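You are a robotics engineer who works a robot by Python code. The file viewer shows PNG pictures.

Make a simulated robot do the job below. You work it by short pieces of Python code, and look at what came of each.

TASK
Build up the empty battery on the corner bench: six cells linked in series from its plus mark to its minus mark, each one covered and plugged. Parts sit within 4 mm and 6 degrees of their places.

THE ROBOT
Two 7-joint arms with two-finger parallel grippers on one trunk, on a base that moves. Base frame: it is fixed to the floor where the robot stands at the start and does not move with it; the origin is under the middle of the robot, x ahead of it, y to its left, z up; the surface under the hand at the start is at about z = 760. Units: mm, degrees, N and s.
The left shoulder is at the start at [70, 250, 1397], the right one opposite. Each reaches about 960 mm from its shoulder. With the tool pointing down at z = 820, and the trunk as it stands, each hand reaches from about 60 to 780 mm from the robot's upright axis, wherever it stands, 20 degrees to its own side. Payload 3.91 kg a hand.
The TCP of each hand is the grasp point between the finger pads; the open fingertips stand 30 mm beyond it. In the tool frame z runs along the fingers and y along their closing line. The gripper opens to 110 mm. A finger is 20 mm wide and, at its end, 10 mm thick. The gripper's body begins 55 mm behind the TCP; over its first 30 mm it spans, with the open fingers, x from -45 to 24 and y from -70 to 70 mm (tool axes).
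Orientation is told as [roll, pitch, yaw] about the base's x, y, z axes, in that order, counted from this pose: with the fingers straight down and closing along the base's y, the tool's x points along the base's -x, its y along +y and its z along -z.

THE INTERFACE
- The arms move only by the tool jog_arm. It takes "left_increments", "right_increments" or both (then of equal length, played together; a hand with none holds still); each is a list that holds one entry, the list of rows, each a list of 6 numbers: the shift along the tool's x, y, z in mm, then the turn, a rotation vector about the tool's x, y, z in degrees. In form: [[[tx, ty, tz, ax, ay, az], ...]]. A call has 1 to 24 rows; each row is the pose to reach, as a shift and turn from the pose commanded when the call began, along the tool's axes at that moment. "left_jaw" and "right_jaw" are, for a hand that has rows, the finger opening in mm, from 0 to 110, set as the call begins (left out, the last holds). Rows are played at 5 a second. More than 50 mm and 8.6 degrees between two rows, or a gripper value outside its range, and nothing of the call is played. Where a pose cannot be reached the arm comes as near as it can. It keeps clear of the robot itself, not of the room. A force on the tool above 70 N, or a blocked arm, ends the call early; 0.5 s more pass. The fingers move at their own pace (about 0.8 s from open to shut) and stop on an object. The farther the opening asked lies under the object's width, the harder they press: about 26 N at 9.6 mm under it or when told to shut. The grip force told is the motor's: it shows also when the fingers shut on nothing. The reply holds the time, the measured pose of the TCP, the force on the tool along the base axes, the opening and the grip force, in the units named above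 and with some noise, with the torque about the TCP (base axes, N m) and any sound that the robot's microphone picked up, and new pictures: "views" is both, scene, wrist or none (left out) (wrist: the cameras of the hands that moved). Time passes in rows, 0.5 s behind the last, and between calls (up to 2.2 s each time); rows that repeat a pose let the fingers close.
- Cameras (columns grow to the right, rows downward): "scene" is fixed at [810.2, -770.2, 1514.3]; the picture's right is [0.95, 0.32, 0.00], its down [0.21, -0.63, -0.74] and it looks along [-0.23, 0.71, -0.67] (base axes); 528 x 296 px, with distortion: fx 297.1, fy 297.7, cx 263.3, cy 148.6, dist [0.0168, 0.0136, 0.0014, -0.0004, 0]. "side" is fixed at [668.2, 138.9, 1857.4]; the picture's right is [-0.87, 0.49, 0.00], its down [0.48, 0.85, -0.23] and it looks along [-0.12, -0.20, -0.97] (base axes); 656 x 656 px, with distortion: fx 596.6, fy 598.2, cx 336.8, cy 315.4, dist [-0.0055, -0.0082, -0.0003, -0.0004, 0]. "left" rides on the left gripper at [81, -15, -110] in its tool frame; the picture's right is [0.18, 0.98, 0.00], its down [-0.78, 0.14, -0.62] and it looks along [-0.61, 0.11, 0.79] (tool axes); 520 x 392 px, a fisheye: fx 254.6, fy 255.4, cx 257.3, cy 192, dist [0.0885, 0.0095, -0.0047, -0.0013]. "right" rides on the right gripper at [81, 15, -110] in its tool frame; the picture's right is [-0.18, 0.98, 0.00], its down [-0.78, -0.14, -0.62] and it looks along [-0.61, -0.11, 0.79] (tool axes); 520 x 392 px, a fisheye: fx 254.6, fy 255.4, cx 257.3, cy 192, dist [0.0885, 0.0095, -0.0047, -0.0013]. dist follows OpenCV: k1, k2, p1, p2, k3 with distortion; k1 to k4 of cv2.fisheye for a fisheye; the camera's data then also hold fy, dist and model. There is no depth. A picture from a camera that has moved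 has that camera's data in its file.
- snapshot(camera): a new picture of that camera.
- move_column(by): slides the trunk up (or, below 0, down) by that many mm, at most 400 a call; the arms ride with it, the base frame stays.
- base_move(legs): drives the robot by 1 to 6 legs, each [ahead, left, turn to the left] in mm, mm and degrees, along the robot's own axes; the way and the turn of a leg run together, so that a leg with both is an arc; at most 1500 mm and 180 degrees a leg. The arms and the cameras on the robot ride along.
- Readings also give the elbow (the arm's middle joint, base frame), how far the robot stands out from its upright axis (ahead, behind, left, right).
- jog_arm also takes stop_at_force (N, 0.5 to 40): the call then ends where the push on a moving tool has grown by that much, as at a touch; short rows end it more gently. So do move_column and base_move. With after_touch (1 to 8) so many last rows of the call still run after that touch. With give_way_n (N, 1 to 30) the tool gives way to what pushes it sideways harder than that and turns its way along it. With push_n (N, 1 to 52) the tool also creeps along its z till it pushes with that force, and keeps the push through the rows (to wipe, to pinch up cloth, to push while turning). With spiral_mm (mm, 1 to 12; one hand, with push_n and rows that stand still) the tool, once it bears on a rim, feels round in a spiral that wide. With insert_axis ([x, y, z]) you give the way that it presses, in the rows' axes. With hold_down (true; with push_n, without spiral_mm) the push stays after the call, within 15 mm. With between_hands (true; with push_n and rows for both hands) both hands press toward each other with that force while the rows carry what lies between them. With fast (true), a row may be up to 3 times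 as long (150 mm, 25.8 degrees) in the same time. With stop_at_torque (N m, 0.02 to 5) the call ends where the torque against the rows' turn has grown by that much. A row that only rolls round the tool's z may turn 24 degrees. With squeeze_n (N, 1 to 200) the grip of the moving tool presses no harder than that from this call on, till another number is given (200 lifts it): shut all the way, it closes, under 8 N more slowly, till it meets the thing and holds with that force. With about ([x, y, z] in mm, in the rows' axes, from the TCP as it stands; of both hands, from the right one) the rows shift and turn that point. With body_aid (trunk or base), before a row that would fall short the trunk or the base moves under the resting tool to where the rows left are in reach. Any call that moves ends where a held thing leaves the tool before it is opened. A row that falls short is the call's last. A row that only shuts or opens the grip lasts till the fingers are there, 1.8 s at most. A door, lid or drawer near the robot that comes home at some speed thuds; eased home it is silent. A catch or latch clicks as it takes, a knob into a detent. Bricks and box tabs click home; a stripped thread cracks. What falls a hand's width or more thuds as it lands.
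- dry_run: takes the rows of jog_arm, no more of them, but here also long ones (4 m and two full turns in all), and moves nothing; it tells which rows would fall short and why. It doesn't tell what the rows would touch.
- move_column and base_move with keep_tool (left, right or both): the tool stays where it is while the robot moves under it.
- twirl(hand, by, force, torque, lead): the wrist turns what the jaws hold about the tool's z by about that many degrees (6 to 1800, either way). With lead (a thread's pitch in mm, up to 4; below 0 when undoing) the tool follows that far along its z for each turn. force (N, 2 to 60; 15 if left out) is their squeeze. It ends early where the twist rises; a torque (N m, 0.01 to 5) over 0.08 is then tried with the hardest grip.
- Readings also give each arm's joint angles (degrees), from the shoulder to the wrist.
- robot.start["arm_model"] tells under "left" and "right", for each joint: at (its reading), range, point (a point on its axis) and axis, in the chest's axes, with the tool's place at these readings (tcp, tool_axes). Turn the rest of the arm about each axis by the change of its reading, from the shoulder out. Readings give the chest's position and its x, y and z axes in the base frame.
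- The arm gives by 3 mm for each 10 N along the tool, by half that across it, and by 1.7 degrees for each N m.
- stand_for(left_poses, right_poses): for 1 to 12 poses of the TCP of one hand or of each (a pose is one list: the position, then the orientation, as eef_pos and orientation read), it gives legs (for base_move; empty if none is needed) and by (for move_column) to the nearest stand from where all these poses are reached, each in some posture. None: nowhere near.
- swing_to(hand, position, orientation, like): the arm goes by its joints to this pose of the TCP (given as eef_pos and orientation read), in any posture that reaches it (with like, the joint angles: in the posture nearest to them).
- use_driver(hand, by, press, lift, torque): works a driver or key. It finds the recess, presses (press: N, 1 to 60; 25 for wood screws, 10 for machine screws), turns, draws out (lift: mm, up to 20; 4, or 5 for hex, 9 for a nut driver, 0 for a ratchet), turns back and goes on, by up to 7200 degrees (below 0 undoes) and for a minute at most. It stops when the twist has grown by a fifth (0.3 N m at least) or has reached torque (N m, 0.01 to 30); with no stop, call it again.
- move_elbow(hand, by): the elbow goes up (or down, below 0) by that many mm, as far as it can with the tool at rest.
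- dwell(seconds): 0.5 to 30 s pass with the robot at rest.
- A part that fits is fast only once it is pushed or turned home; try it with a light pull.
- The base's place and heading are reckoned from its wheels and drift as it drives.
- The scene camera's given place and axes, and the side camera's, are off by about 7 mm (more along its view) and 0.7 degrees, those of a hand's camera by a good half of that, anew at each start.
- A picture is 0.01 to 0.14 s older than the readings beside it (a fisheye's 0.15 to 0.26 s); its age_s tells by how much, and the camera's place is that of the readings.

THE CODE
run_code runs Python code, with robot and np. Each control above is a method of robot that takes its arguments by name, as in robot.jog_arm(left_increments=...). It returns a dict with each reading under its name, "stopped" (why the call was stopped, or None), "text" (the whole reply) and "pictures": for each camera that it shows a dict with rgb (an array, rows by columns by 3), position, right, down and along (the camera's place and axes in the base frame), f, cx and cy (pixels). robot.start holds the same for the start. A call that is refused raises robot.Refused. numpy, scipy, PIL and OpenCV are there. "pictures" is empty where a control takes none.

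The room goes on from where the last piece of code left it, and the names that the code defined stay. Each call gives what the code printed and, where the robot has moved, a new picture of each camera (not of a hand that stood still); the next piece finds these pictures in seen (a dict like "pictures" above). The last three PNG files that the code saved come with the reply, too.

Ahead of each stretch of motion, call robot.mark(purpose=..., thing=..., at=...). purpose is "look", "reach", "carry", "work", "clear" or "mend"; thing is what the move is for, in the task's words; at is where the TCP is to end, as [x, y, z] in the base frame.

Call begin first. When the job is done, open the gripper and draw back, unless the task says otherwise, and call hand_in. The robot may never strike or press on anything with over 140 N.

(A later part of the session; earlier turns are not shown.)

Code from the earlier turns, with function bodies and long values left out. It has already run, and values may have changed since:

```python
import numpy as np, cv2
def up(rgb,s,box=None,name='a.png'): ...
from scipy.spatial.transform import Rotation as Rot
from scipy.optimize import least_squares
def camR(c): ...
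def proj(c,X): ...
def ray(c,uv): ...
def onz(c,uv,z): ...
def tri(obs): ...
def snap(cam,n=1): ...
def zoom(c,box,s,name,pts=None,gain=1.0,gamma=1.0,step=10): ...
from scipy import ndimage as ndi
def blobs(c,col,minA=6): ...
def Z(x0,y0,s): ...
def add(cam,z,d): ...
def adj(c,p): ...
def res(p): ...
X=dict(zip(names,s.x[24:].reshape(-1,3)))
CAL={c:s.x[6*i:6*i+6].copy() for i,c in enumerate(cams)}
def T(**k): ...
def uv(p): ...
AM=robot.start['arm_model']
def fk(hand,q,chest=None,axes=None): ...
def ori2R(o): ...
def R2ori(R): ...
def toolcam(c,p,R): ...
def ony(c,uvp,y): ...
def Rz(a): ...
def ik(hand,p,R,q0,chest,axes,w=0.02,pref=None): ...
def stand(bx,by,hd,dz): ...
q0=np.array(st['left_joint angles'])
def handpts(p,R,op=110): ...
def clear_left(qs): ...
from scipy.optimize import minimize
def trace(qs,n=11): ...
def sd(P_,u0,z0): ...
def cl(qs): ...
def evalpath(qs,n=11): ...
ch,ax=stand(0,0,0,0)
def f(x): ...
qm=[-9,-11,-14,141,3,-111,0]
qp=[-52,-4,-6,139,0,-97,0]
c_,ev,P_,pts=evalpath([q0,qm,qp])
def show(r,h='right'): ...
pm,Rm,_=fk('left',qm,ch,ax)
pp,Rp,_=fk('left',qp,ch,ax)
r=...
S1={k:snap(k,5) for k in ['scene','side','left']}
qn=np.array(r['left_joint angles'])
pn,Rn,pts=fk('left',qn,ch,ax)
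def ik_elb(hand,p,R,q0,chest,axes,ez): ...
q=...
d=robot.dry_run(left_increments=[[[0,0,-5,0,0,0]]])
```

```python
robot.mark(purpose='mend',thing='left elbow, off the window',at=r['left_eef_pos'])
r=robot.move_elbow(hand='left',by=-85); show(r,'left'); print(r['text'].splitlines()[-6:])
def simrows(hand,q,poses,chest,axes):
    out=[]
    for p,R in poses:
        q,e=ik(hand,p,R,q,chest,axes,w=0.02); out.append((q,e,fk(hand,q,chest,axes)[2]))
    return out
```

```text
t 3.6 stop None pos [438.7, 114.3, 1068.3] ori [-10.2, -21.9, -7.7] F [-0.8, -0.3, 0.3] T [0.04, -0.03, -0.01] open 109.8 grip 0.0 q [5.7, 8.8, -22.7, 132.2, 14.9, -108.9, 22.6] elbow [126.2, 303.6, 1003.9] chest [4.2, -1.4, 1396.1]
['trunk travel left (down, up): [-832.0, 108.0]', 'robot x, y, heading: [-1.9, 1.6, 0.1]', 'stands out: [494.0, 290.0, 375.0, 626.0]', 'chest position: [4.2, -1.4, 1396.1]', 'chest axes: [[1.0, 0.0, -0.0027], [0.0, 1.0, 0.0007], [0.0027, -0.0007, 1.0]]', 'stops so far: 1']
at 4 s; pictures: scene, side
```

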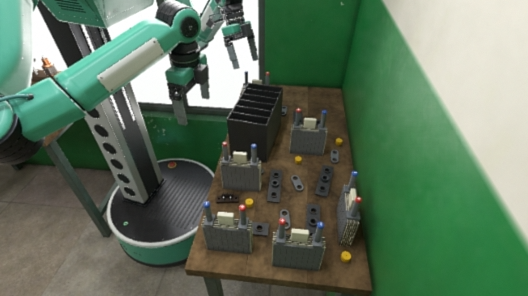

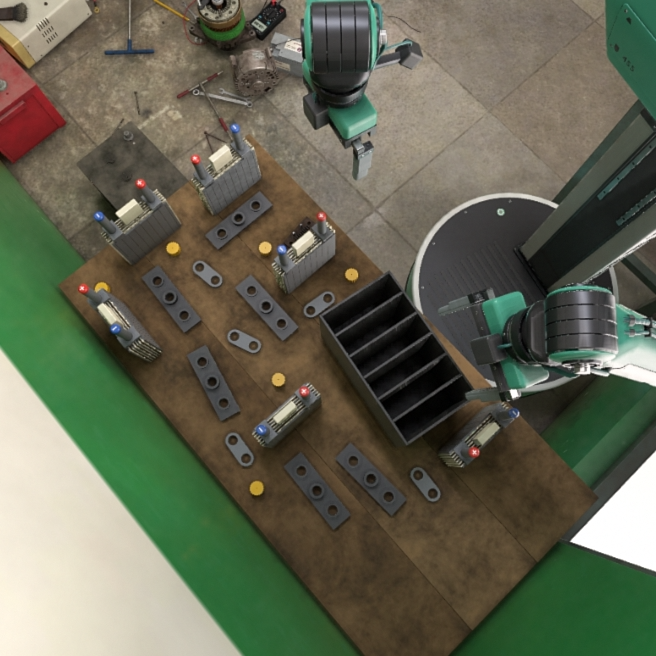

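```python
def mkrows(p0,R0_,poses):
    return [np.r_[R0_.T@(p-p0),np.degrees(Rot.from_matrix(R0_.T@R).as_rotvec())].round(3).tolist() for p,R in poses]
def chk(rows):
    a=np.vstack([np.zeros(6),np.array(rows)])
    d=np.linalg.norm(np.diff(a[:,:3],axis=0),axis=1)
    Rs=Rot.from_rotvec(np.radians(a[:,3:])); an=np.degrees((Rs[:-1].inv()*Rs[1:]).magnitude())
    return d.max(),an.max()
qn=np.array(r['left_joint angles']); qa=np.array([-20,0,-16,138,8,-106,12.]); qb=np.array([-48,0,-8,136,2,-92,2.])
from scipy.interpolate import CubicSpline
cs=CubicSpline([0,0.47,1],[qn,qa,qb])
ts=np.linspace(0,1,15)[1:]
pn,Rn,_=fk('left',qn,ch,ax)
LP=[fk('left',cs(t),ch,ax)[:2] for t in ts]
for (p,R),(q,e,pts) in zip(LP,simrows('left',qn,LP,ch,ax)):
    P_=uv(handpts(p,R)); print(p,R2ori(R),'cl',round(min(sd(P_,415,957).min(),sd(P_,383,765).min())),q,uv(pts[3])[0])
rows=mkrows(pn,Rn,LP); print(chk(rows)); print(robot.dry_run(left_increments=[rows])['text'])
```

```text
[ 420.2  111.2 1058.7] [-11.7 -20.6  -7.3] cl 58 [   2.6    8.9  -22.9  133.5   15.3 -108.5   23.2] [ 173.4  272.8 1000. ]
[ 400.2  109.7 1047.4] [-12.9 -18.9  -6.8] cl 46 [  -0.6    9.1  -23.1  134.7   15.5 -107.9   23.8] [152.2 279.  998.7]
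[ 380.7  109.6 1036. ] [-13.9 -17.1  -6.3] cl 33 [  -3.9    9.5  -23.1  135.7   15.7 -107.1   24.3] [131.  286.3 998.8]
[ 361.4  110.9 1024.3] [-14.6 -15.2  -5.7] cl 26 [  -7.1   10.   -23.1  136.6   15.8 -106.2   24.8] [ 109.8  294.7 1000.4]
[ 342.2  113.4 1012.2] [-15.  -13.3  -5.1] cl 24 [ -10.4   10.7  -23.   137.3   15.7 -105.2   25.2] [  88.7  304.1 1003.5]
[322.9 117.1 999.8] [-15.2 -11.4  -4.5] cl 41 [ -13.8   11.5  -22.8  137.8   15.6 -104.    25.6] [  67.8  314.3 1008.2]
[303.3 121.8 987. ] [-15.1  -9.5  -4. ] cl 61 [ -17.2   12.4  -22.6  138.1   15.3 -102.6   26. ] [  47.3  325.5 1014.4]
[283.2 127.5 973.9] [-14.7  -7.6  -3.6] cl 77 [ -20.6   13.5  -22.4  138.3   14.9 -101.1   26.2] [  27.3  337.4 1022.4]
[262.5 134.3 960.5] [-14.1  -5.7  -3.2] cl 81 [-24.1  14.7 -22.2 138.3  14.4 -99.5  26.4] [   7.8  350.  1032. ]
[240.9 142.1 947. ] [-13.2  -3.8  -3. ] cl 92 [-27.7  16.  -22.  138.2  13.7 -97.8  26.5] [ -10.8  363.2 1043.4]
[218.4 150.9 933.4] [-12.1  -1.9  -3. ] cl 108 [-31.2  17.4 -21.8 137.9  13.  -95.9  26.6] [ -28.5  376.9 1056.4]
[194.9 160.8 919.9] [-10.8   0.   -3.1] cl 126 [-34.8  18.9 -21.5 137.4  12.1 -93.8  26.6] [ -45.   390.9 1071.1]
[170.2 171.7 906.8] [-9.4  1.9 -3.3] cl 146 [-38.5  20.6 -21.2 136.8  11.1 -91.7  26.6] [ -60.2  405.3 1087.4]
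[144.2 183.9 894.1] [-7.8  3.8 -3.8] cl 168 [-42.2  22.3 -21.  136.   10.  -89.4  26.5] [ -73.9  419.8 1105.2]
(np.float64(31.323945185752038), np.float64(2.487647809824771))
every row is in reach
at 4 s; pictures: scene, side
```

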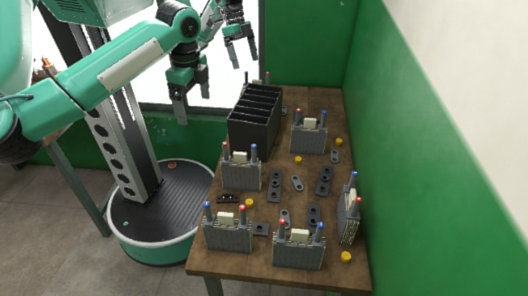

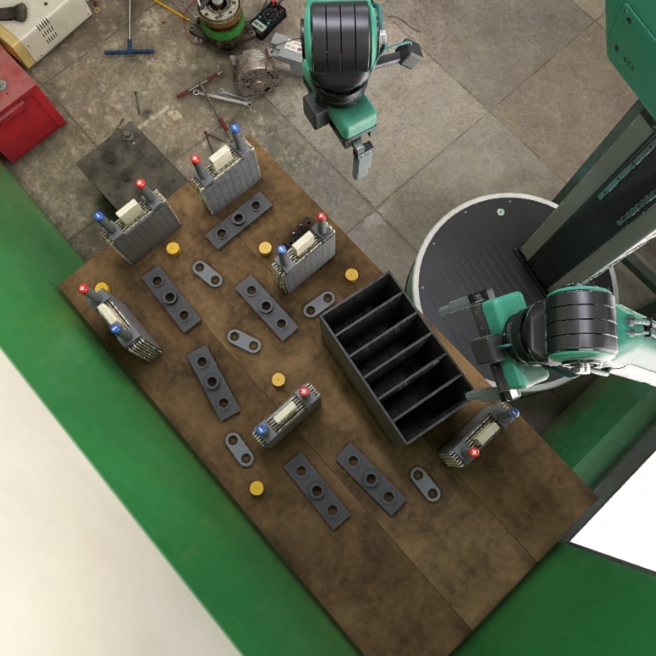

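```python
def boxd(P_,c,ang,half):
    L=(P_-np.array(c))@Rz(ang); d=np.abs(L)-np.array(half)
    return np.linalg.norm(np.maximum(d,0),axis=1)+np.minimum(d.max(1),0)
def clr(P_): return min(boxd(P_,[440,228,860],13,[64,18,97]).min(),boxd(P_,[503,55,850],4,[69,122,85]).min(),sd(uv(P_),383,765).min())
def handpts2(p,R,op):
    L=[[x,y,z] for x in(-10,10) for y in(-op/2-14,0,op/2+14) for z in (30,0,-30)]+[[x,y,-55] for x in(-45,24) for y in(-56,0,56)]+[[95,0,-95]]
    return p+np.array(L)@R.T
for qa,qb in [([-8,6,8,138,0,-108,0],[-48,6,8,136,0,-92,0]),([-6,8,14,138,0,-108,0],[-48,8,12,136,0,-92,0]),([-4,8,10,138,0,-108,0],[-48,4,6,136,0,-92,0])]:
    from scipy.interpolate import PchipInterpolator
    cs=PchipInterpolator([0,0.42,1],[qn,qa,qb]); LP=[fk('left',cs(t),ch,ax)[:2] for t in ts]
    print(qa,qb)
    for (p,R),(q,e,pts) in zip(LP,simrows('left',qn,LP,ch,ax)):
        P_=handpts2(p,R,10); print(p,R2ori(R),'cl',round(clr(P_)),'hv',round(uv(P_)[:,1].max()),q,uv(pts[3])[0])
```

```text
[-8, 6, 8, 138, 0, -108, 0] [-48, 6, 8, 136, 0, -92, 0]
[ 455.6  163.8 1079.2] [ -7.2 -25.4  -4.3] cl 96 hv 135 [   5.5   12.5  -17.9  133.7   14.5 -107.8   22.1] [ 199.2  294.  1007. ]
[ 459.4  215.  1083.2] [ -3.5 -27.2  -1.3] cl 94 hv 180 [   4.    16.3  -13.   135.1   13.9 -107.    21.7] [ 194.9  323.3 1012.3]
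[ 452.8  262.5 1081.8] [  0.4 -27.6   1.1] cl 93 hv 224 [   1.2   19.8   -8.4  136.3   13.3 -106.5   21.5] [ 182.2  351.7 1018.4]
[ 438.3  300.9 1075.5] [  4.  -26.9   2.9] cl 93 hv 260 [  -2.4   22.7   -4.6  137.2   12.7 -106.2   21.3] [ 163.6  375.8 1024.8]
[ 420.2  325.7 1064.6] [  6.6 -25.1   4. ] cl 99 hv 284 [  -6.2   24.5   -1.9  137.8   12.3 -106.    21.2] [ 142.8  393.  1030.5]
[ 401.9  333.4 1049.1] [  7.6 -22.6   4.2] cl 98 hv 294 [  -9.6   25.    -1.1  138.    12.1 -105.8   21.2] [ 122.9  401.2 1033.9]
[ 382.6  333.5 1030.7] [  7.9 -19.7   4. ] cl 92 hv 298 [ -13.    25.1   -1.1  138.    11.9 -105.2   21.2] [ 102.   406.1 1037. ]
[ 360.5  333.7 1011.3] [  8.2 -16.9   3.8] cl 89 hv 302 [ -16.9   25.1   -1.2  138.    11.5 -104.1   21.2] [  78.4  411.7 1042.2]
[335.4 334.1 991.2] [  8.5 -14.    3.5] cl 92 hv 308 [ -21.3   25.2   -1.2  137.9   11.  -102.6   21.2] [  52.6  417.9 1050. ]
[306.9 334.6 970.9] [  8.9 -11.    3.1] cl 84 hv 313 [ -26.1   25.3   -1.3  137.7   10.4 -100.8   21.1] [  24.9  424.6 1060.8]
[274.4 335.2 950.7] [ 9.2 -7.8  2.7] cl 84 hv 320 [-31.3  25.4  -1.4 137.5   9.6 -98.6  21.1] [  -4.   431.5 1075.1]
[237.8 335.9 931.4] [ 9.5 -4.4  2.3] cl 104 hv 328 [-36.9  25.5  -1.5 137.1   8.8 -96.1  21. ] [ -33.4  438.4 1093.3]
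[196.6 336.8 913.7] [ 9.7 -0.8  1.9] cl 137 hv 337 [-42.8  25.6  -1.6 136.7   8.  -93.5  21. ] [ -62.6  445.2 1115.8]
[150.5 337.7 898.4] [9.9 3.2 1.5] cl 179 hv 347 [-49.1  25.6  -1.8 136.    7.1 -90.7  21.1] [ -90.8  451.7 1142.6]
[-6, 8, 14, 138, 0, -108, 0] [-48, 8, 12, 136, 0, -92, 0]
[ 461.8  176.2 1083.7] [ -6.7 -26.1  -3. ] cl 97 hv 145 [   6.    13.1  -16.4  133.7   14.5 -107.8   22.2] [ 203.   297.9 1008.4]
[ 467.7  239.6 1091.9] [ -2.5 -28.5   1.2] cl 103 hv 201 [   4.5   17.5  -10.   135.1   14.  -106.9   21.9] [ 199.8  331.2 1015.3]
[ 460.1  297.6 1094.4] [  1.8 -29.5   4.7] cl 109 hv 253 [   1.5   21.4   -4.1  136.3   13.4 -106.4   21.6] [ 186.2  362.8 1022.8]
[ 443.6  343.7 1091.6] [  5.9 -29.2   7.2] cl 128 hv 296 [  -2.5   24.4    1.   137.2   12.8 -106.2   21.4] [ 166.   388.5 1030.3]
[ 424.2  373.1 1083.8] [  8.9 -27.8   8.6] cl 146 hv 324 [  -6.5   26.1    4.5  137.8   12.3 -106.    21.2] [ 144.3  405.6 1036.5]
[ 407.4  382.1 1070.2] [ 10.2 -25.6   8.8] cl 149 hv 335 [  -9.7   26.6    5.7  138.    12.  -105.8   21. ] [ 125.4  413.  1039.8]
[ 390.4  382.3 1052.6] [ 10.8 -23.    8.4] cl 144 hv 338 [ -12.9   26.5    5.7  138.    11.7 -105.3   20.8] [ 105.7  416.6 1042.2]
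[ 369.9  382.6 1032.9] [ 11.5 -20.2   8. ] cl 139 hv 342 [ -16.8   26.4    5.7  138.    11.2 -104.2   20.6] [  82.4  421.  1046.7]
[ 345.6  382.9 1011.7] [ 12.2 -17.2   7.4] cl 131 hv 347 [ -21.3   26.2    5.7  137.9   10.6 -102.8   20.3] [  55.8  425.9 1053.7]
[317.1 382.9 989.4] [ 12.9 -13.9   6.7] cl 123 hv 353 [ -26.2   26.1    5.6  137.7    9.8 -101.    20. ] [  26.8  431.1 1064.1]
[283.9 382.4 967. ] [ 13.5 -10.4   5.9] cl 115 hv 358 [-31.7  25.8   5.4 137.5   9.  -98.8  19.6] [  -4.1  436.4 1078.3]
[245.6 381.3 945.1] [14.  -6.4  5. ] cl 123 hv 365 [-37.6  25.6   5.1 137.1   8.1 -96.4  19.2] [ -35.8  441.6 1096.9]
[201.9 379.3 924.8] [14.2 -2.1  4. ] cl 149 hv 372 [-43.9  25.3   4.6 136.7   7.1 -93.8  18.8] [ -67.5  446.4 1120.1]
[152.5 376.1 907.1] [14.2  2.6  3. ] cl 183 hv 379 [-50.5  25.    4.  136.    6.2 -91.   18.3] [ -98.1  450.7 1148.1]
[-4, 8, 10, 138, 0, -108, 0] [-48, 4, 6, 136, 0, -92, 0]
[ 462.7  171.6 1085.9] [ -6.4 -26.5  -4. ] cl 100 hv 140 [   6.5   12.9  -17.1  133.7   14.3 -107.8   21.9] [ 206.   296.2 1008.8]
[ 470.5  229.3 1096.1] [ -2.1 -29.1  -0.8] cl 107 hv 191 [   5.6   17.2  -11.7  135.1   13.7 -107.1   21.4] [ 206.3  327.5 1015.7]
[ 466.1  281.7 1100.1] [  2.2 -30.3   1.8] cl 112 hv 238 [   3.2   21.1   -6.6  136.3   13.  -106.6   21. ] [ 196.7  357.3 1022.8]
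[ 453.5  323.1 1098.3] [  6.  -30.2   3.7] cl 122 hv 276 [   0.    24.    -2.3  137.2   12.4 -106.3   20.7] [ 180.6  381.9 1029.4]
[ 438.   349.2 1091.1] [  8.7 -29.    4.8] cl 132 hv 301 [  -3.4   25.8    0.6  137.8   11.9 -106.2   20.5] [ 162.4  398.4 1034.5]
[ 423.9  356.4 1078.3] [  9.6 -27.    5.1] cl 130 hv 310 [  -6.2   26.3    1.5  138.    11.7 -105.9   20.5] [ 145.8  405.1 1036.4]
[ 408.6  355.2 1060.6] [  9.6 -24.6   5. ] cl 121 hv 312 [  -9.2   26.1    1.4  138.    11.5 -105.3   20.5] [ 127.1  408.1 1037.2]
[ 388.8  353.4 1039.4] [  9.7 -21.8   4.8] cl 113 hv 314 [ -13.1   25.9    1.3  138.    11.2 -104.3   20.6] [ 103.4  411.8 1039.8]
[ 364.   350.7 1015.3] [  9.7 -18.6   4.5] cl 107 hv 316 [ -17.6   25.6    1.   137.9   10.7 -102.7   20.6] [  75.3  416.  1044.9]
[333.7 346.9 989.5] [  9.7 -15.    4.1] cl 102 hv 319 [ -22.8   25.3    0.6  137.7   10.1 -100.9   20.6] [  43.8  420.6 1053.4]
[297.4 341.7 963.1] [  9.4 -11.    3.6] cl 85 hv 322 [-28.6  24.9  -0.1 137.5   9.4 -98.7  20.6] [   9.7  425.3 1066.2]
[254.6 334.6 937.5] [ 9.  -6.6  3. ] cl 92 hv 324 [-34.8  24.4  -1.  137.1   8.7 -96.2  20.6] [ -25.8  429.9 1083.8]
[205.1 325.3 914. ] [ 8.3 -1.8  2.3] cl 127 hv 325 [-41.5  23.9  -2.2 136.7   7.8 -93.5  20.7] [ -61.3  434.1 1106.6]
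[148.8 313.4 894.4] [7.1 3.5 1.5] cl 177 hv 326 [-48.4  23.4  -3.9 136.    7.  -90.7  20.8] [ -95.8  437.5 1134.8]
at 4 s; pictures: none, as the robot has not moved
```

```python
def spline_poses(W,n,ease=True):
    # W: list of (pos, R); chord-length pchip in position and rotation vector
    P_=np.array([w[0] for w in W],float); Rb=W[0][1]
    rv=[np.zeros(3)]
    for w in W[1:]: rv.append(np.degrees(Rot.from_matrix(w[1]@Rb.T).as_rotvec()))
    rv=np.array(rv); d=np.maximum(np.linalg.norm(np.diff(P_,axis=0),axis=1),5.8*np.linalg.norm(np.diff(rv,axis=0),axis=1)); s_=np.r_[0,np.cumsum(np.maximum(d,1e-3))]
    f=PchipInterpolator(s_,np.c_[P_,rv]); t=np.linspace(0,1,n+1)[1:]
    if ease:
        a=min(0.3,2.2/n); t=np.where(t<a,t*t/(2*a),np.where(t>1-a,(1-a)-(1-t)**2/(2*a),t-a/2))/(1-a)
    return [(v[:3],Rot.from_rotvec(np.radians(v[3:])).as_matrix()@Rb) for v in f(t*s_[-1])]
for W in ([([340,85,1035],[-12,-14,-8]),([255,85,950],[-12,-4,-8]),([190,110,780],[-8,0,-8]),([150,150,600],[-5,0,-8])],
          [([340,60,1035],[-12,-14,-8]),([255,50,950],[-12,-4,-8]),([190,80,780],[-8,0,-8]),([150,140,600],[-5,0,-8])]):
    LP=spline_poses([(pn,Rn)]+[(np.array(p,float),ori2R(o)) for p,o in W],16)
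    for (p,R),(q,e,pts) in zip(LP,simrows('left',qn,LP,ch,ax)):
        P_=handpts2(p,R,110); print(p,R2ori(R),'cl',round(clr(P_)),round(e,1),q,uv(pts[3])[0],pts[5])
    rows=mkrows(pn,Rn,LP); print(chk(rows)); print(robot.dry_run(left_increments=[rows])['text'])
```

```text
[ 430.8  110.4 1068.4] [-10.6 -21.6  -7.7] cl 79 0.0 [   4.8    8.6  -23.4  133.1   14.5 -109.6   23.2] [ 187.9  267.2 1001.4] [ 367.2  154.2 1242. ]
[ 401.9   99.3 1061.5] [-11.1 -19.4  -7.8] cl 74 0.0 [   1.9    8.   -25.7  135.2   13.2 -110.9   24.7] [167.3 267.1 998.7] [ 345.4  144.  1237.3]
[ 362.8   87.5 1046.5] [-11.7 -16.1  -8. ] cl 66 0.0 [  -2.7    7.9  -28.8  137.3   11.4 -111.5   26.6] [135.1 272.4 997.1] [ 316.9  132.9 1225.2]
[ 327.   85. 1027.] [-12.2 -12.6  -8. ] cl 67 0.0 [  -7.8    8.9  -30.4  138.5   10.4 -110.7   27.7] [101.6 285.9 999.4] [ 292.4  130.3 1208.3]
[292.9  85.  998. ] [-12.3  -8.3  -8. ] cl 83 0.0 [ -13.2   10.4  -31.5  137.9    9.9 -108.4   28.5] [  67.5  303.6 1006. ] [ 271.9  128.9 1181.7]
[263.8  85.  963.3] [-12.1  -4.8  -8. ] cl 99 0.0 [ -18.1   12.   -32.5  135.6    9.2 -104.3   28.9] [  38.2  321.6 1015.4] [ 254.   126.8 1148.4]
[242.6  85.9 927.5] [-11.6  -3.1  -8. ] cl 103 0.0 [-21.9  13.7 -33.3 132.3   7.9 -98.6  29. ] [  16.9  337.9 1025.4] [ 237.9  125.2 1113.4]
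[225.   90.5 888.2] [-10.7  -1.8  -8. ] cl 115 0.0 [-24.8  15.3 -33.6 128.    6.8 -92.6  28.9] [   2.2  351.9 1034.6] [ 224.1  126.3 1074.8]
[210.   97.6 846.5] [-9.6 -0.8 -8. ] cl 126 0.0 [-26.7  16.5 -33.6 122.8   6.  -86.6  28.7] [  -7.1  362.1 1041.6] [ 211.9  129.4 1033.8]
[197.  105.6 804.2] [-8.5 -0.2 -8. ] cl 135 0.0 [-27.9  17.2 -33.6 116.9   5.2 -80.5  28.5] [ -12.1  368.1 1045.8] [200.4 133.6 992.1]
[185.2 113.1 762.8] [-7.7  0.  -8. ] cl 122 0.0 [-28.3  17.4 -33.7 110.6   4.5 -74.3  28.2] [ -14.4  370.1 1047.6] [188.9 138.2 951.2]
[174.4 121.3 721.5] [-6.9  0.1 -8. ] cl 123 0.0 [-28.2  17.3 -33.8 103.8   3.9 -68.2  28. ] [ -13.8  368.9 1046.8] [178.  143.8 910.2]
[164.6 130.4 679.9] [-6.2  0.2 -8. ] cl 131 0.0 [-27.3  16.7 -33.8  96.4   3.5 -62.1  27.6] [ -10.1  364.5 1043.6] [168.1 150.6 868.8]
[156.3 140.3 638.4] [-5.5  0.1 -8. ] cl 137 0.0 [-25.9  15.9 -33.9  88.2   3.3 -55.9  27.2] [  -3.2  357.  1038.2] [159.3 158.4 827.5]
[151.4 147.5 609.6] [-5.1  0.  -8. ] cl 140 0.0 [-24.5  15.1 -34.   82.1   3.3 -51.4  26.8] [   3.7  349.8 1033.3] [154.  164.3 798.9]
[150. 150. 600.] [-5.  0. -8.] cl 141 0.0 [-23.9  14.7 -34.1  79.9   3.3 -49.9  26.6] [   6.5  347.  1031.5] [152.3 166.4 789.3]
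(np.float64(45.311352606162615), np.float64(4.276387311325986))
every row is in reach
[ 431.5  107.9 1068.8] [-10.6 -21.7  -7.7] cl 80 0.0 [   5.     8.3  -23.8  132.9   14.2 -109.6   23.3] [ 188.9  265.2 1001.4] [ 367.7  151.6 1242.3]
[ 404.5   89.7 1062.7] [-11.1 -19.7  -7.8] cl 81 0.0 [   2.7    7.1  -27.   134.5   12.1 -111.    25.3] [170.8 259.4 998.4] [ 347.3  134.4 1238.3]
[ 367.2   68.9 1048.6] [-11.6 -16.6  -8. ] cl 81 0.0 [  -1.2    6.1  -31.4  135.9    9.2 -111.7   27.6] [141.7 257.3 996. ] [ 320.1  114.2 1227. ]
[ 332.    58.6 1030.3] [-12.1 -13.2  -8. ] cl 88 0.0 [  -5.7    6.3  -34.3  136.7    7.5 -111.2   29.4] [110.7 264.6 996.5] [ 295.6  103.9 1211.2]
[ 297.    53.4 1002. ] [-12.3  -8.9  -8. ] cl 104 0.0 [ -10.8    7.3  -36.2  135.9    6.5 -109.3   30.7] [  77.5  278.6 1000.6] [ 274.3   97.4 1185.4]
[266.2  50.4 966.6] [-12.2  -5.   -8. ] cl 121 0.0 [ -15.6    8.9  -37.5  133.5    5.7 -105.4   31.6] [  47.9  295.7 1007.9] [ 255.6   92.3 1151.6]
[243.9  50.8 930.1] [-11.7  -3.2  -8. ] cl 123 0.0 [-19.3  10.8 -38.3 130.2   4.7 -99.9  32. ] [  26.7  313.7 1016.4] [ 238.9   90.4 1115.8]
[225.7  56.  889.9] [-10.8  -1.9  -8. ] cl 132 0.0 [-22.2  12.7 -38.5 126.    3.9 -93.9  32.1] [  12.   330.3 1024.7] [ 224.6   92.  1076.5]
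[210.3  64.5 847.3] [-9.6 -0.8 -8. ] cl 138 0.0 [-24.1  14.3 -38.4 120.9   3.4 -87.7  32.1] [   2.9  343.5 1031.5] [ 212.1   96.4 1034.6]
[196.9  74.4 804.2] [-8.5 -0.2 -8. ] cl 140 0.0 [-25.3  15.4 -38.2 115.2   2.9 -81.5  32. ] [  -2.1  352.5 1036.2] [200.4 102.4 992.1]
[185.1  84.3 762.3] [-7.6  0.  -8. ] cl 128 0.0 [-25.9  16.1 -38.  109.1   2.5 -75.3  31.9] [  -4.2  357.5 1038.8] [188.8 109.3 950.7]
[174.2  95.9 720.8] [-6.9  0.1 -8. ] cl 129 0.0 [-25.9  16.4 -37.8 102.5   2.2 -69.   31.8] [  -3.5  359.6 1039.3] [177.8 118.4 909.5]
[164.4 109.6 679.2] [-6.1  0.2 -8. ] cl 135 0.0 [-25.4  16.4 -37.6  95.4   2.3 -62.7  31.4] [   0.1  358.9 1037.8] [167.9 129.7 868.1]
[156.1 124.8 637.9] [-5.5  0.1 -8. ] cl 140 0.0 [-24.2  16.1 -37.5  87.5   2.5 -56.3  30.9] [   6.8  355.3 1034.2] [159.2 142.8 827.1]
[151.4 136.1 609.5] [-5.1  0.  -8. ] cl 143 0.0 [-22.9  15.7 -37.4  81.6   2.8 -51.7  30.4] [  13.5  350.8 1030.5] [153.9 152.9 798.7]
[150. 140. 600.] [-5.  0. -8.] cl 143 0.0 [-22.4  15.5 -37.4  79.5   3.  -50.1  30.2] [  16.1  348.9 1029.1] [152.3 156.4 789.3]
(np.float64(47.0880738297926), np.float64(4.303955438326905))
every row is in reach
at 4 s; pictures: scene, side
```

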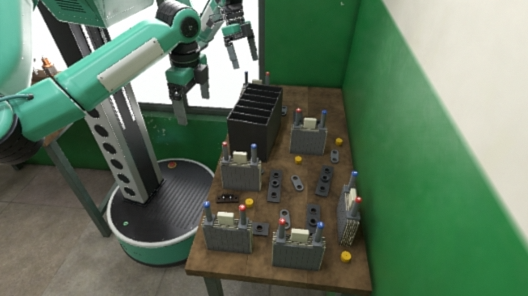

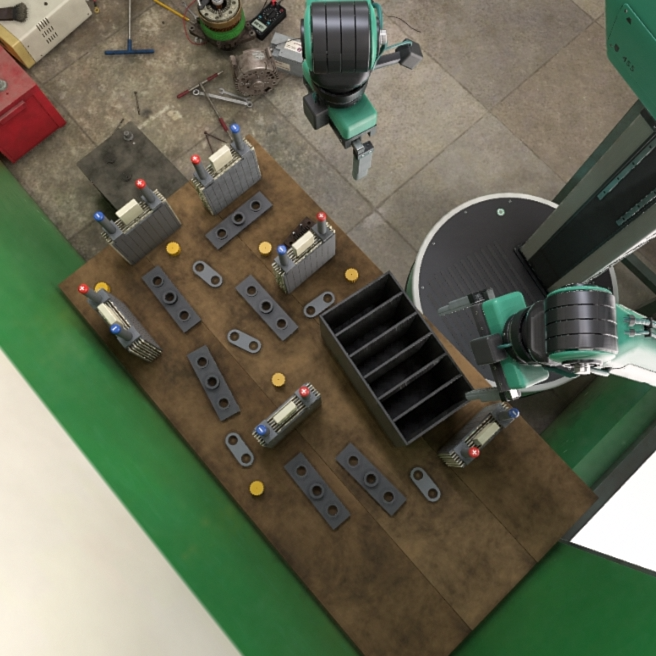

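```python
robot.mark(purpose='clear',thing='left arm, off the bench',at=[150,140,600])
pl=np.array(r['left_eef_pos']); Rl=ori2R(r['left_orientation'])
LP=spline_poses([(pl,Rl),(np.array([340,60,1035.]),ori2R([-12,-14,-8])),(np.array([266,50,966.]),ori2R([-12,-5,-8]))],7)
rows=mkrows(pl,Rl,LP); print(chk(rows))
r=robot.jog_arm(left_increments=[rows]); show(r,'left'); print(uv(np.array(r['left_elbow'])),r['stands out'])
```

```text
(np.float64(44.79244715351015), np.float64(3.828750959138678))
t 6.0 stop None pos [263.4, 49.0, 968.3] ori [-12.0, -5.2, -7.8] F [0.6, 0.0, -0.2] T [0.02, -0.01, 0.01] open 109.8 grip 0.0 q [-15.6, 8.8, -37.8, 133.5, 5.1, -105.2, 31.7] elbow [-21.9, 300.3, 1011.6] chest [3.1, -1.2, 1396.5]
[[  42.6  298.1 1011.6]] [494.0, 290.0, 380.0, 626.0]
at 6 s; pictures: scene, left, side
```

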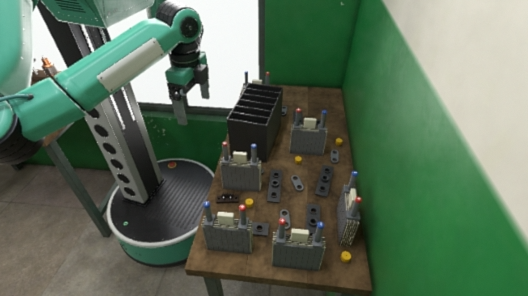

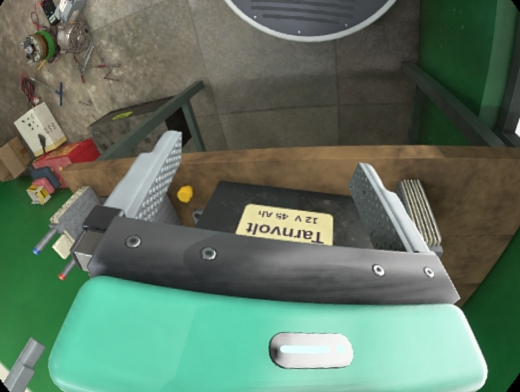

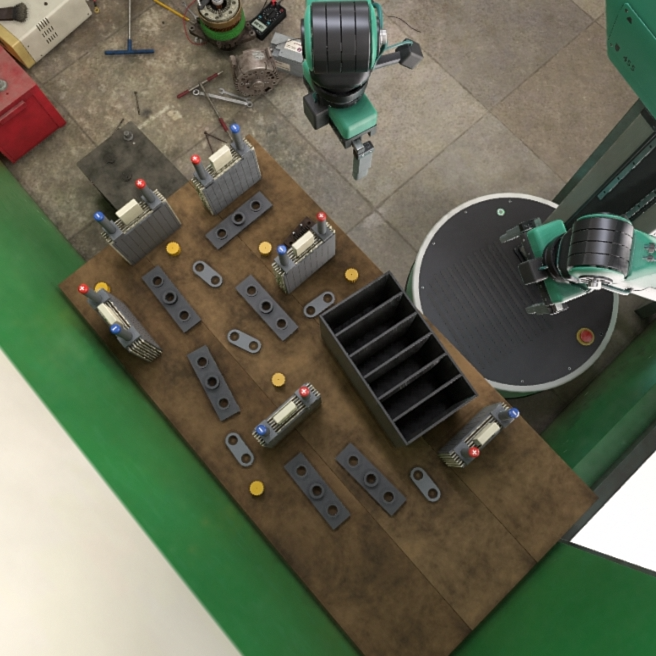

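```python
pl=np.array(r['left_eef_pos']); Rl=ori2R(r['left_orientation']); ql=np.array(r['left_joint angles'])
LP=spline_poses([(pl,Rl),(np.array([200,62,790.]),ori2R([-8,0,-8])),(np.array([150,125,620.]),ori2R([-5,0,-8]))],11)
sim=simrows('left',ql,LP,ch,ax); ev=[uv(s_[2][3])[0,1] for s_ in sim]; print(np.round(ev))
rows=mkrows(pl,Rl,LP); print(chk(rows))
assert max(ev)<365
robot.mark(purpose='clear',thing='left arm, off the bench',at=[150,125,620])
r=robot.jog_arm(left_increments=[rows]); show(r,'left'); print(uv(np.array(r['left_elbow'])),r['stands out'])
S2={k:snap(k,8) for k in ['scene','side']}; S2['right']=snap('right',4); r2=r; show(r)
```

```text
[299. 310. 322. 331. 337. 341. 345. 348. 350. 350. 350.]
(np.float64(43.36708700154993), np.float64(1.7891167756677553))
t 8.5 stop None pos [153.6, 127.4, 619.6] ori [-5.0, 0.0, -8.4] F [1.1, 0.4, -0.3] T [-0.02, -0.03, 0.03] open 109.8 grip 0.1 q [-22.9, 14.7, -37.1, 82.8, 1.9, -53.2, 29.8] elbow [-67.7, 337.9, 1030.6] chest [2.7, -1.0, 1396.5]
[[   5.8  344.6 1030.6]] [494.0, 290.0, 422.0, 626.0]
t 8.5 stop None pos [440.8, -236.5, 1106.1] ori [0.1, 0.0, -0.1] F [0.1, -0.3, 0.3] T [0.01, 0.0, 0.02] open 110.1 grip 0.1 q [40.4, 49.2, -48.7, 126.6, -114.9, 107.0, -117.8] elbow [256.8, -541.9, 1198.0] chest [2.7, -1.0, 1396.5]
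at 9 s; pictures: scene, left, side
```

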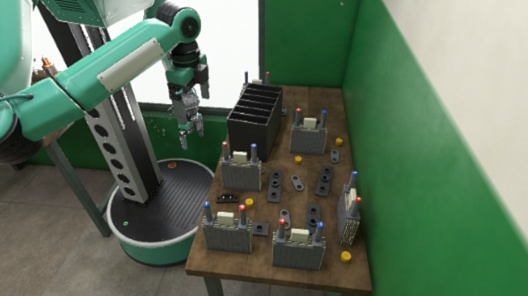

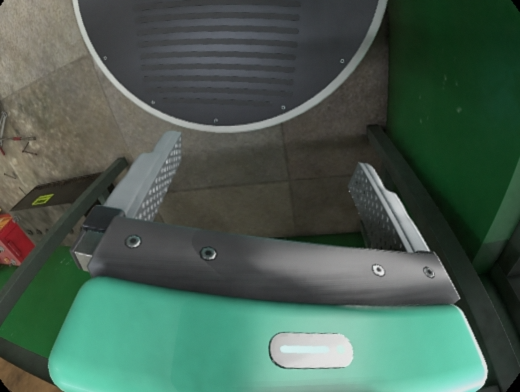

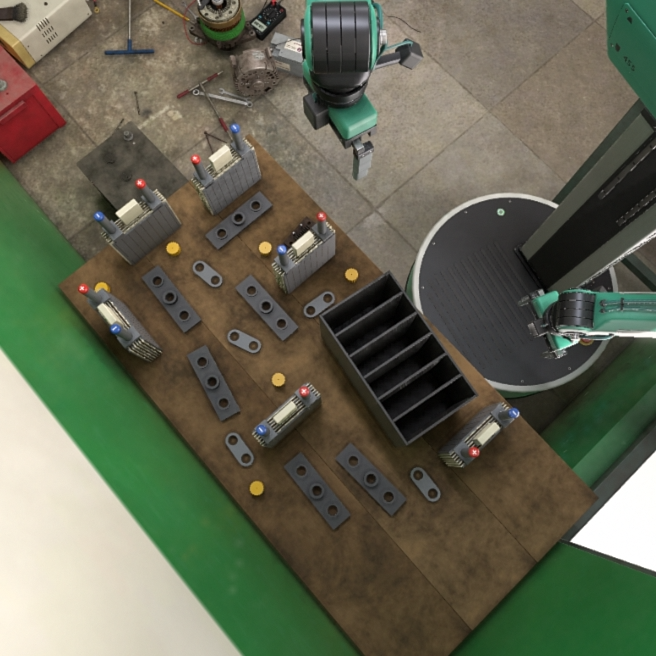

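```python
def segd(a,b_,f,n=12): return min(f(a+(b_-a)*np.linspace(0,1,n)[:,None]))
def armclear(pts):
    f=lambda P_: boxd(P_,[503,55,860],4,[69,122,100])
    return min(segd(pts[3],pts[5],f)-62,f(pts[3][None])[0]-85,segd(pts[1],pts[3],f)-70)
def simjob(bx,by,hd,dz,seq,verbose=True):
    ch,ax=stand(bx,by,hd,dz); q=np.array(r2['right_joint angles']); p,R,_=fk('right',q,ch,ax)
    for n,t in seq:
        W=[(p,R),(np.array(t[:3],float),ori2R(t[3:]))]
        k=max(2,int(max(np.linalg.norm(W[1][0]-p)/70,np.degrees(Rot.from_matrix(W[1][1]@R.T).magnitude())/15)))
        o=simrows('right',q,spline_poses(W,k,False),ch,ax); q,e,pts=o[-1]; p,R=W[1]
        if n: print(n,q.round(),'err',round(max(a[1] for a in o),1),'elb',pts[3].round(),'cl',round(armclear(pts)))
def trip(n,t,c,hz=1140): return [('',t[:2]+[1000]+t[3:]),(n,t),(n+'up',t[:2]+[hz]+t[3:]),('  cup',c[:2]+[hz]+c[3:]),('  c',c),('',c[:2]+[1030]+c[3:])]
cc=lambda i:[496.5+(i-1)*2.75,155-(i-1)*39.7,940,0,0,4]
seq=trip('D',[538,-191,935,0,0,12],cc(5))+trip('F',[440,228,935,0,0,13],cc(2))+trip('E',[701,43,935,0,0,12],cc(1))+trip('C',[876,-238,935,0,0,-79],cc(4))+trip('B',[770,-389,935,0,0,12],cc(3))+trip('A',[587,-402,935,0,0,12],cc(6))
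seq+=trip('K5',[721,175,806,0,0,-80],cc(1),1020)+trip('L5',[555,262,797,0,0,-78],cc(1),1020)+trip('P5',[803,120,800,0,-10,12],cc(1),1020)+trip('P6',[886,-337,800,0,-10,12],cc(1),1020)
simjob(127,-20,17,0,seq)
```

```text
D [  16.   60.  -57.  127. -135.   81. -116.] err 0.0 elb [ 438. -541. 1194.] cl 146
Dup [  34.   66.  -43.  143. -107.  102. -108.] err 3.8 elb [ 482. -549. 1256.] cl 328
  cup [  52.   30.  -65.  134. -112.  114.  -75.] err 0.0 elb [ 599. -333. 1186.] cl 253
  c [  39.   34.  -80.  119. -136.   92.  -87.] err 0.0 elb [ 540. -373. 1131.] cl 108
F [  44.   -1.  -86.   92. -136.   94.  -87.] err 0.0 elb [ 531. -131. 1110.] cl 79
Fup [  58.   -5.  -74.  105. -119.  114.  -76.] err 0.0 elb [ 578.  -85. 1188.] cl 144
  cup [  57.   13.  -70.  119. -115.  114.  -72.] err 0.0 elb [ 612. -208. 1187.] cl 187
  c [  45.   17.  -84.  106. -133.   93.  -82.] err 0.0 elb [ 565. -249. 1124.] cl 105
E [  52.   27.  -77.   88. -123.   84. -116.] err 0.0 elb [ 598. -309. 1176.] cl 140
Eup [  66.   30.  -69.  102. -109.  102. -109.] err 0.0 elb [ 638. -315. 1256.] cl 291
  cup [  61.    8.  -74.  113. -113.  110.  -70.] err 0.0 elb [ 620. -173. 1210.] cl 192
  c [  49.   11.  -88.  100. -130.   91.  -79.] err 0.0 elb [ 577. -207. 1139.] cl 108
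C [  49.   45.  -61.   67. -115.   78.  -66.] err 0.0 elb [ 570. -429. 1210.] cl 302
Cup [  62.   52.  -56.   82. -108.   98.  -61.] err 0.0 elb [ 584. -461. 1284.] cl 399
  cup [  61.   26.  -73.  129. -109.  108.  -71.] err 0.0 elb [ 627. -297. 1221.] cl 259
  c [  47.   29.  -88.  115. -132.   89.  -81.] err 0.0 elb [ 576. -327. 1151.] cl 108
B [  49.   71.  -78.   87. -102.   62. -157.] err 0.0 elb [ 491. -559. 1300.] cl 351
Bup [  63.   81.  -69.  100.  -95.   85. -156.] err 0.0 elb [ 460. -589. 1364.] cl 427
  cup [  66.   21.  -79.  124. -107.  104.  -68.] err 0.0 elb [ 642. -257. 1245.] cl 263
  c [  52.   23.  -93.  111. -129.   86.  -77.] err 0.0 elb [ 596. -281. 1166.] cl 108
A [  50.   88.  -97.  115. -116.   49. -138.] err 0.0 elb [ 410. -613. 1373.] cl 316
Aup [  62.  105.  -78.  130.  -95.   73. -148.] err 0.0 elb [ 318. -633. 1438.] cl 427
  cup [  67.   42.  -79.  138. -105.   99.  -74.] err 0.8 elb [ 620. -393. 1277.] cl 301
  c [  51.   41.  -94.  122. -131.   82.  -81.] err 0.0 elb [ 576. -402. 1195.] cl 108
K5 [  49.   -1.  -78.   44. -127.   69.  -36.] err 0.0 elb [ 558. -125. 1139.] cl 63
K5up [  60.   10.  -73.   74. -121.   92.  -23.] err 0.0 elb [ 619. -181. 1205.] cl 191
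  cup [  61.   12.  -91.  107. -119.   92.  -72.] err 0.0 elb [ 621. -194. 1206.] cl 185
  c [  56.   11.  -95.  100. -125.   85.  -75.] err 0.0 elb [ 602. -198. 1174.] cl 108
L5 [  43.   -8.  -85.   54. -135.   73.  -18.] err 0.0 elb [ 506.  -84. 1110.] cl -9
L5up [  55.   -3.  -77.   83. -127.   98.   -6.] err 0.0 elb [ 574. -106. 1170.] cl 129
  cup [  61.   12.  -91.  107. -119.   92.  -72.] err 0.0 elb [ 621. -194. 1206.] cl 186
  c [  56.   11.  -96.  100. -125.   85.  -75.] err 0.0 elb [ 602. -197. 1174.] cl 108
P5 [  55.    5.  -92.   41. -120.   55. -128.] err 0.0 elb [ 590. -155. 1168.] cl 94
P5up [  70.   18.  -88.   74. -116.   77. -116.] err 0.0 elb [ 650. -232. 1268.] cl 245
  cup [  61.   12.  -91.  107. -118.   92.  -72.] err 0.0 elb [ 621. -194. 1207.] cl 186
  c [  56.   11.  -96.  100. -125.   85.  -75.] err 0.0 elb [ 603. -197. 1175.] cl 108
P6 [  50.   45.  -86.   48.  -97.   44. -170.] err 0.0 elb [ 569. -429. 1208.] cl 310
P6up [  66.   63.  -83.   79. -102.   64. -158.] err 0.0 elb [ 546. -518. 1317.] cl 402
  cup [  60.   12.  -89.  107. -120.   94.  -72.] err 0.0 elb [ 616. -195. 1197.] cl 180
  c [  55.   11.  -94.  100. -126.   86.  -76.] err 0.0 elb [ 597. -200. 1166.] cl 108
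at 9 s; pictures: none, as the robot has not moved
```

```python
robot.mark(purpose='reach',thing='cell',at=[606,-122,1106])
r=robot.base_move(legs=[[110,-42,17]]); print(r['text'])
```

```text
time: 10.5
left_eef_pos: [222.3, 140.4, 618.3]
left_orientation: [-5.0, -0.1, 8.5]
left_force: [0.8, -0.8, 0.1]
left_torque: [0.02, 0.01, 0.0]
left_opening: 109.8
left_gripper_force: 0.1
left_joint angles: [-23.0, 14.6, -37.1, 82.8, 1.8, -53.3, 29.8]
left_elbow: [-47.5, 283.6, 1032.8]
right_eef_pos: [603.9, -121.4, 1107.4]
right_orientation: [0.2, 0.1, 17.0]
right_force: [0.5, -0.9, -0.2]
right_torque: [0.03, 0.01, -0.01]
right_opening: 110.1
right_gripper_force: 0.1
right_joint angles: [40.4, 49.2, -48.7, 126.7, -114.9, 107.0, -117.8]
right_elbow: [515.7, -468.0, 1200.0]
trunk travel left (down, up): [-832.0, 108.0]
robot x, y, heading: [114.0, -22.3, 17.0]
stands out: [493.0, 290.0, 421.0, 626.0]
chest position: [115.8, -25.8, 1396.8]
chest axes: [[0.9565, 0.2916, -0.0014], [-0.2916, 0.9565, 0.0007], [0.0015, -0.0003, 1.0]]
stops so far: 1
at 11 s; pictures: scene, right, left, side
```

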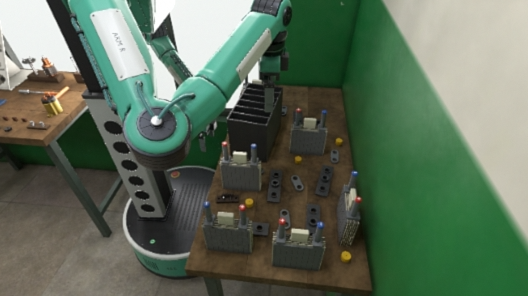

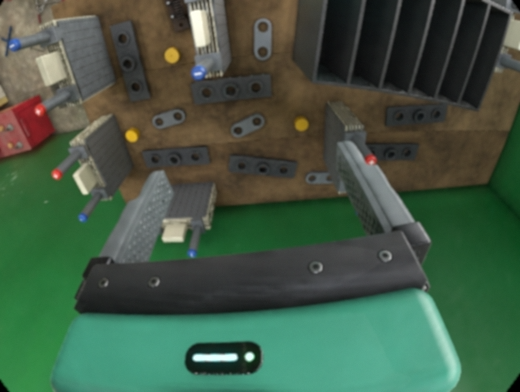

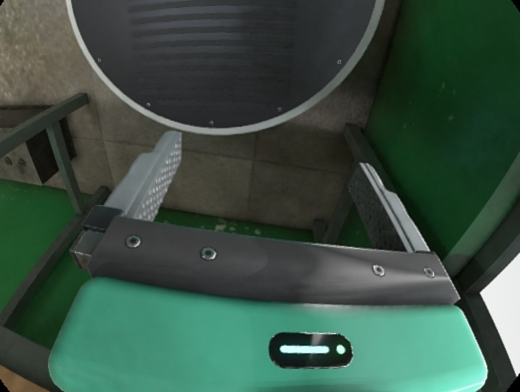

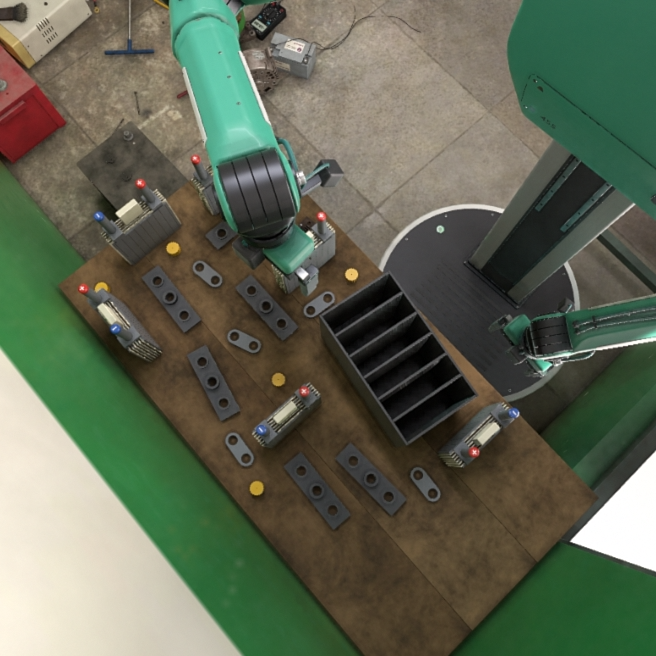

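```python
r3=r; S3={k:snap(k,5) for k in ['right','side','scene']}
def chan(c,kind,sig=0.6):
    key=('_ch',kind,sig)
    if key in c: return c[key]
    im=c['rgb'].astype(np.float32); R_,G_,B_=im[...,0],im[...,1],im[...,2]; L=(R_+G_+B_)/3
    o={'L':L,'r':R_-(G_+B_)/2,'b':B_-(R_+G_)/2,'y':(R_+G_)/2-B_,'g':B_-R_,'logL':60*np.log(L+12),'R':R_,'B':B_}[kind]
    c[key]=cv2.GaussianBlur(o,(0,0),sig); return c[key]
def samp(I,P_): return ndi.map_coordinates(I,[P_[...,1],P_[...,0]],order=1,mode='nearest')
def circ3(Xc,r_,n=None,k=40):
    n=np.array([0,0,1.]) if n is None else n/np.linalg.norm(n)
    a=np.cross(n,[1,0.01,0.02]); a/=np.linalg.norm(a); b_=np.cross(n,a); t=np.linspace(0,2*np.pi,k,endpoint=False)
    return Xc+r_*(np.outer(np.cos(t),a)+np.outer(np.sin(t),b_))
def circfit(c,Xc,r_,kind,pol,sphere=False,win=5,n=None,shift0=(0,0)):
    # pol=+1: channel higher outside
    Xc=np.array(Xc,float); n=(Xc-c['position']) if sphere else n
    p0=proj(c,Xc)[0]; P_=proj(c,circ3(Xc,r_,n)); t=np.roll(P_,-1,0)-np.roll(P_,1,0); N=np.c_[t[:,1],-t[:,0]]; N/=np.linalg.norm(N,axis=1,keepdims=True)
    if np.mean(np.sum(N*(P_-p0),1))<0: N=-N
    I=chan(c,kind); H_,W_=I.shape
    if not(4<p0[0]<W_-4 and 4<p0[1]<H_-4): return None
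    def sc(d,s=1):
        Q=p0+(P_-p0)*s+d; g=pol*(samp(I,Q+0.7*N)-samp(I,Q-0.7*N)); return np.mean(np.sign(g)*np.sqrt(np.abs(g)+1)-np.sign(g))
    g=np.arange(-win,win+.01,0.5); best=max(((sc(np.array([a,b_])+shift0),a,b_) for a in g for b_ in g))
    o=minimize(lambda x:-sc(x[:2],x[2]),[best[1]+shift0[0],best[2]+shift0[1],1.],method='Nelder-Mead',options=dict(xatol=.01,fatol=.001,initial_simplex=np.array([best[1]+shift0[0],best[2]+shift0[1],1.])+np.vstack([np.zeros(3),np.diag([.4,.4,.05])])))
    return p0+o.x[:2],o.x[2]*r_,-o.fun
def lmfit(c,n,Xn,win=5,shift0=(0,0)):
    if n[0] in 'ABCDEF': return circfit(c,Xn,7.2,n[1],-1,True,win,shift0=shift0)
    if n[0]=='P': return circfit(c,Xn,12,'R',-1,False,win,shift0=shift0)
    if n[0] in 'LK': return circfit(c,Xn,8.3,'logL',1,False,win,shift0=shift0)
def use(c,cam): 
    d=adj({k:v for k,v in c.items() if not isinstance(k,tuple)},CAL[cam]); return d
sd2=use(S2['side'],'side')
X['L5a']=onz(sd2,[(419,474.5)],774.2)[0]; X['L5b']=onz(sd2,[(431,493)],774.2)[0]
X['K5b']=X['K5m']*2-X['K5a']; X['K5b'][2]=779.6; X['K6b']=X['K6m']*2-X['K6a']; X['K6b'][2]=779.6
for n in sorted(X):
    if n[0]=='c': continue
    o=lmfit(sd2,n,X[n],4 if n in('L5a','L5b') else 2); print(n,np.round(o[0]-proj(sd2,X[n])[0],2).tolist(),round(o[1],2),round(o[2],1),end=' | ')
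c=use(S3['right'],'right'); zoom(c,(0,0,520,270),2.4,'a.png',pts=[proj(c,v)[0] for v in X.values()],gamma=0.8,step=20);
```

```text
Ab [0.19, 0.14] 7.7 5.1 | Ar [-0.2, -0.25] 7.69 5.7 | Bb [-0.03, -0.08] 7.58 5.1 | Br [-0.22, -0.37] 7.77 5.8 | Cb [-0.1, -0.39] 7.53 5.0 | Cr [-0.01, -0.2] 7.55 5.3 | Db [-0.09, -0.3] 7.78 5.1 | Dr [-0.01, -0.27] 8.02 4.7 | Eb [-0.11, -0.18] 7.59 4.6 | Er [0.01, -0.1] 7.59 5.4 | Fb [0.04, 0.18] 7.4 4.6 | Fr [-0.26, -0.12] 7.67 5.4 | K1a [0.1, -0.14] 7.74 4.7 | K1b [-0.04, -0.39] 7.75 4.5 | K1m [-0.0, -0.24] 7.23 5.5 | K2a [-0.21, -0.01] 7.89 4.4 | K2b [-0.27, -0.01] 7.82 4.8 | K2m [-0.03, 0.25] 7.5 4.9 | K3a [0.09, -0.15] 7.8 4.3 | K3b [-0.0, -0.12] 7.73 4.9 | K3m [0.1, -0.26] 7.54 5.6 | K4a [-0.05, 0.06] 7.8 4.7 | K4b [-0.32, 0.13] 7.82 4.3 | K4m [-0.13, 0.08] 7.63 5.2 | K5a [0.15, 0.3] 7.95 3.8 | K5b [-0.15, 0.05] 8.29 3.3 | K5m [0.17, 0.21] 7.94 4.4 | K6a [0.01, -0.17] 8.12 3.7 | K6b [-0.04, 0.47] 8.26 4.0 | K6m [-0.05, 0.19] 8.0 4.5 | L1a [-0.05, -0.08] 8.1 4.6 | L1b [-0.03, -0.18] 8.15 4.6 | L2a [-0.12, 0.03] 8.23 4.6 | L2b [-0.13, 0.07] 8.3 4.3 | L3a [0.05, 0.05] 8.24 4.6 | L3b [-0.14, -0.01] 8.13 5.0 | L4a [-0.19, 0.21] 8.08 4.8 | L4b [-0.13, 0.27] 8.17 4.5 | L5a [-1.35, 0.23] 8.23 4.4 | L5b [1.21, 0.04] 8.11 4.8 | P1 [-0.06, -0.08] 11.83 7.6 | P2 [-0.04, -0.31] 11.79 7.9 | P3 [0.02, 0.12] 11.88 7.6 | P4 [0.08, 0.03] 11.78 7.5 | P5 [0.11, -0.07] 11.77 7.2 | P6 [-0.42, -0.69] 11.35 5.1 |
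at 11 s; pictures: a.png
```

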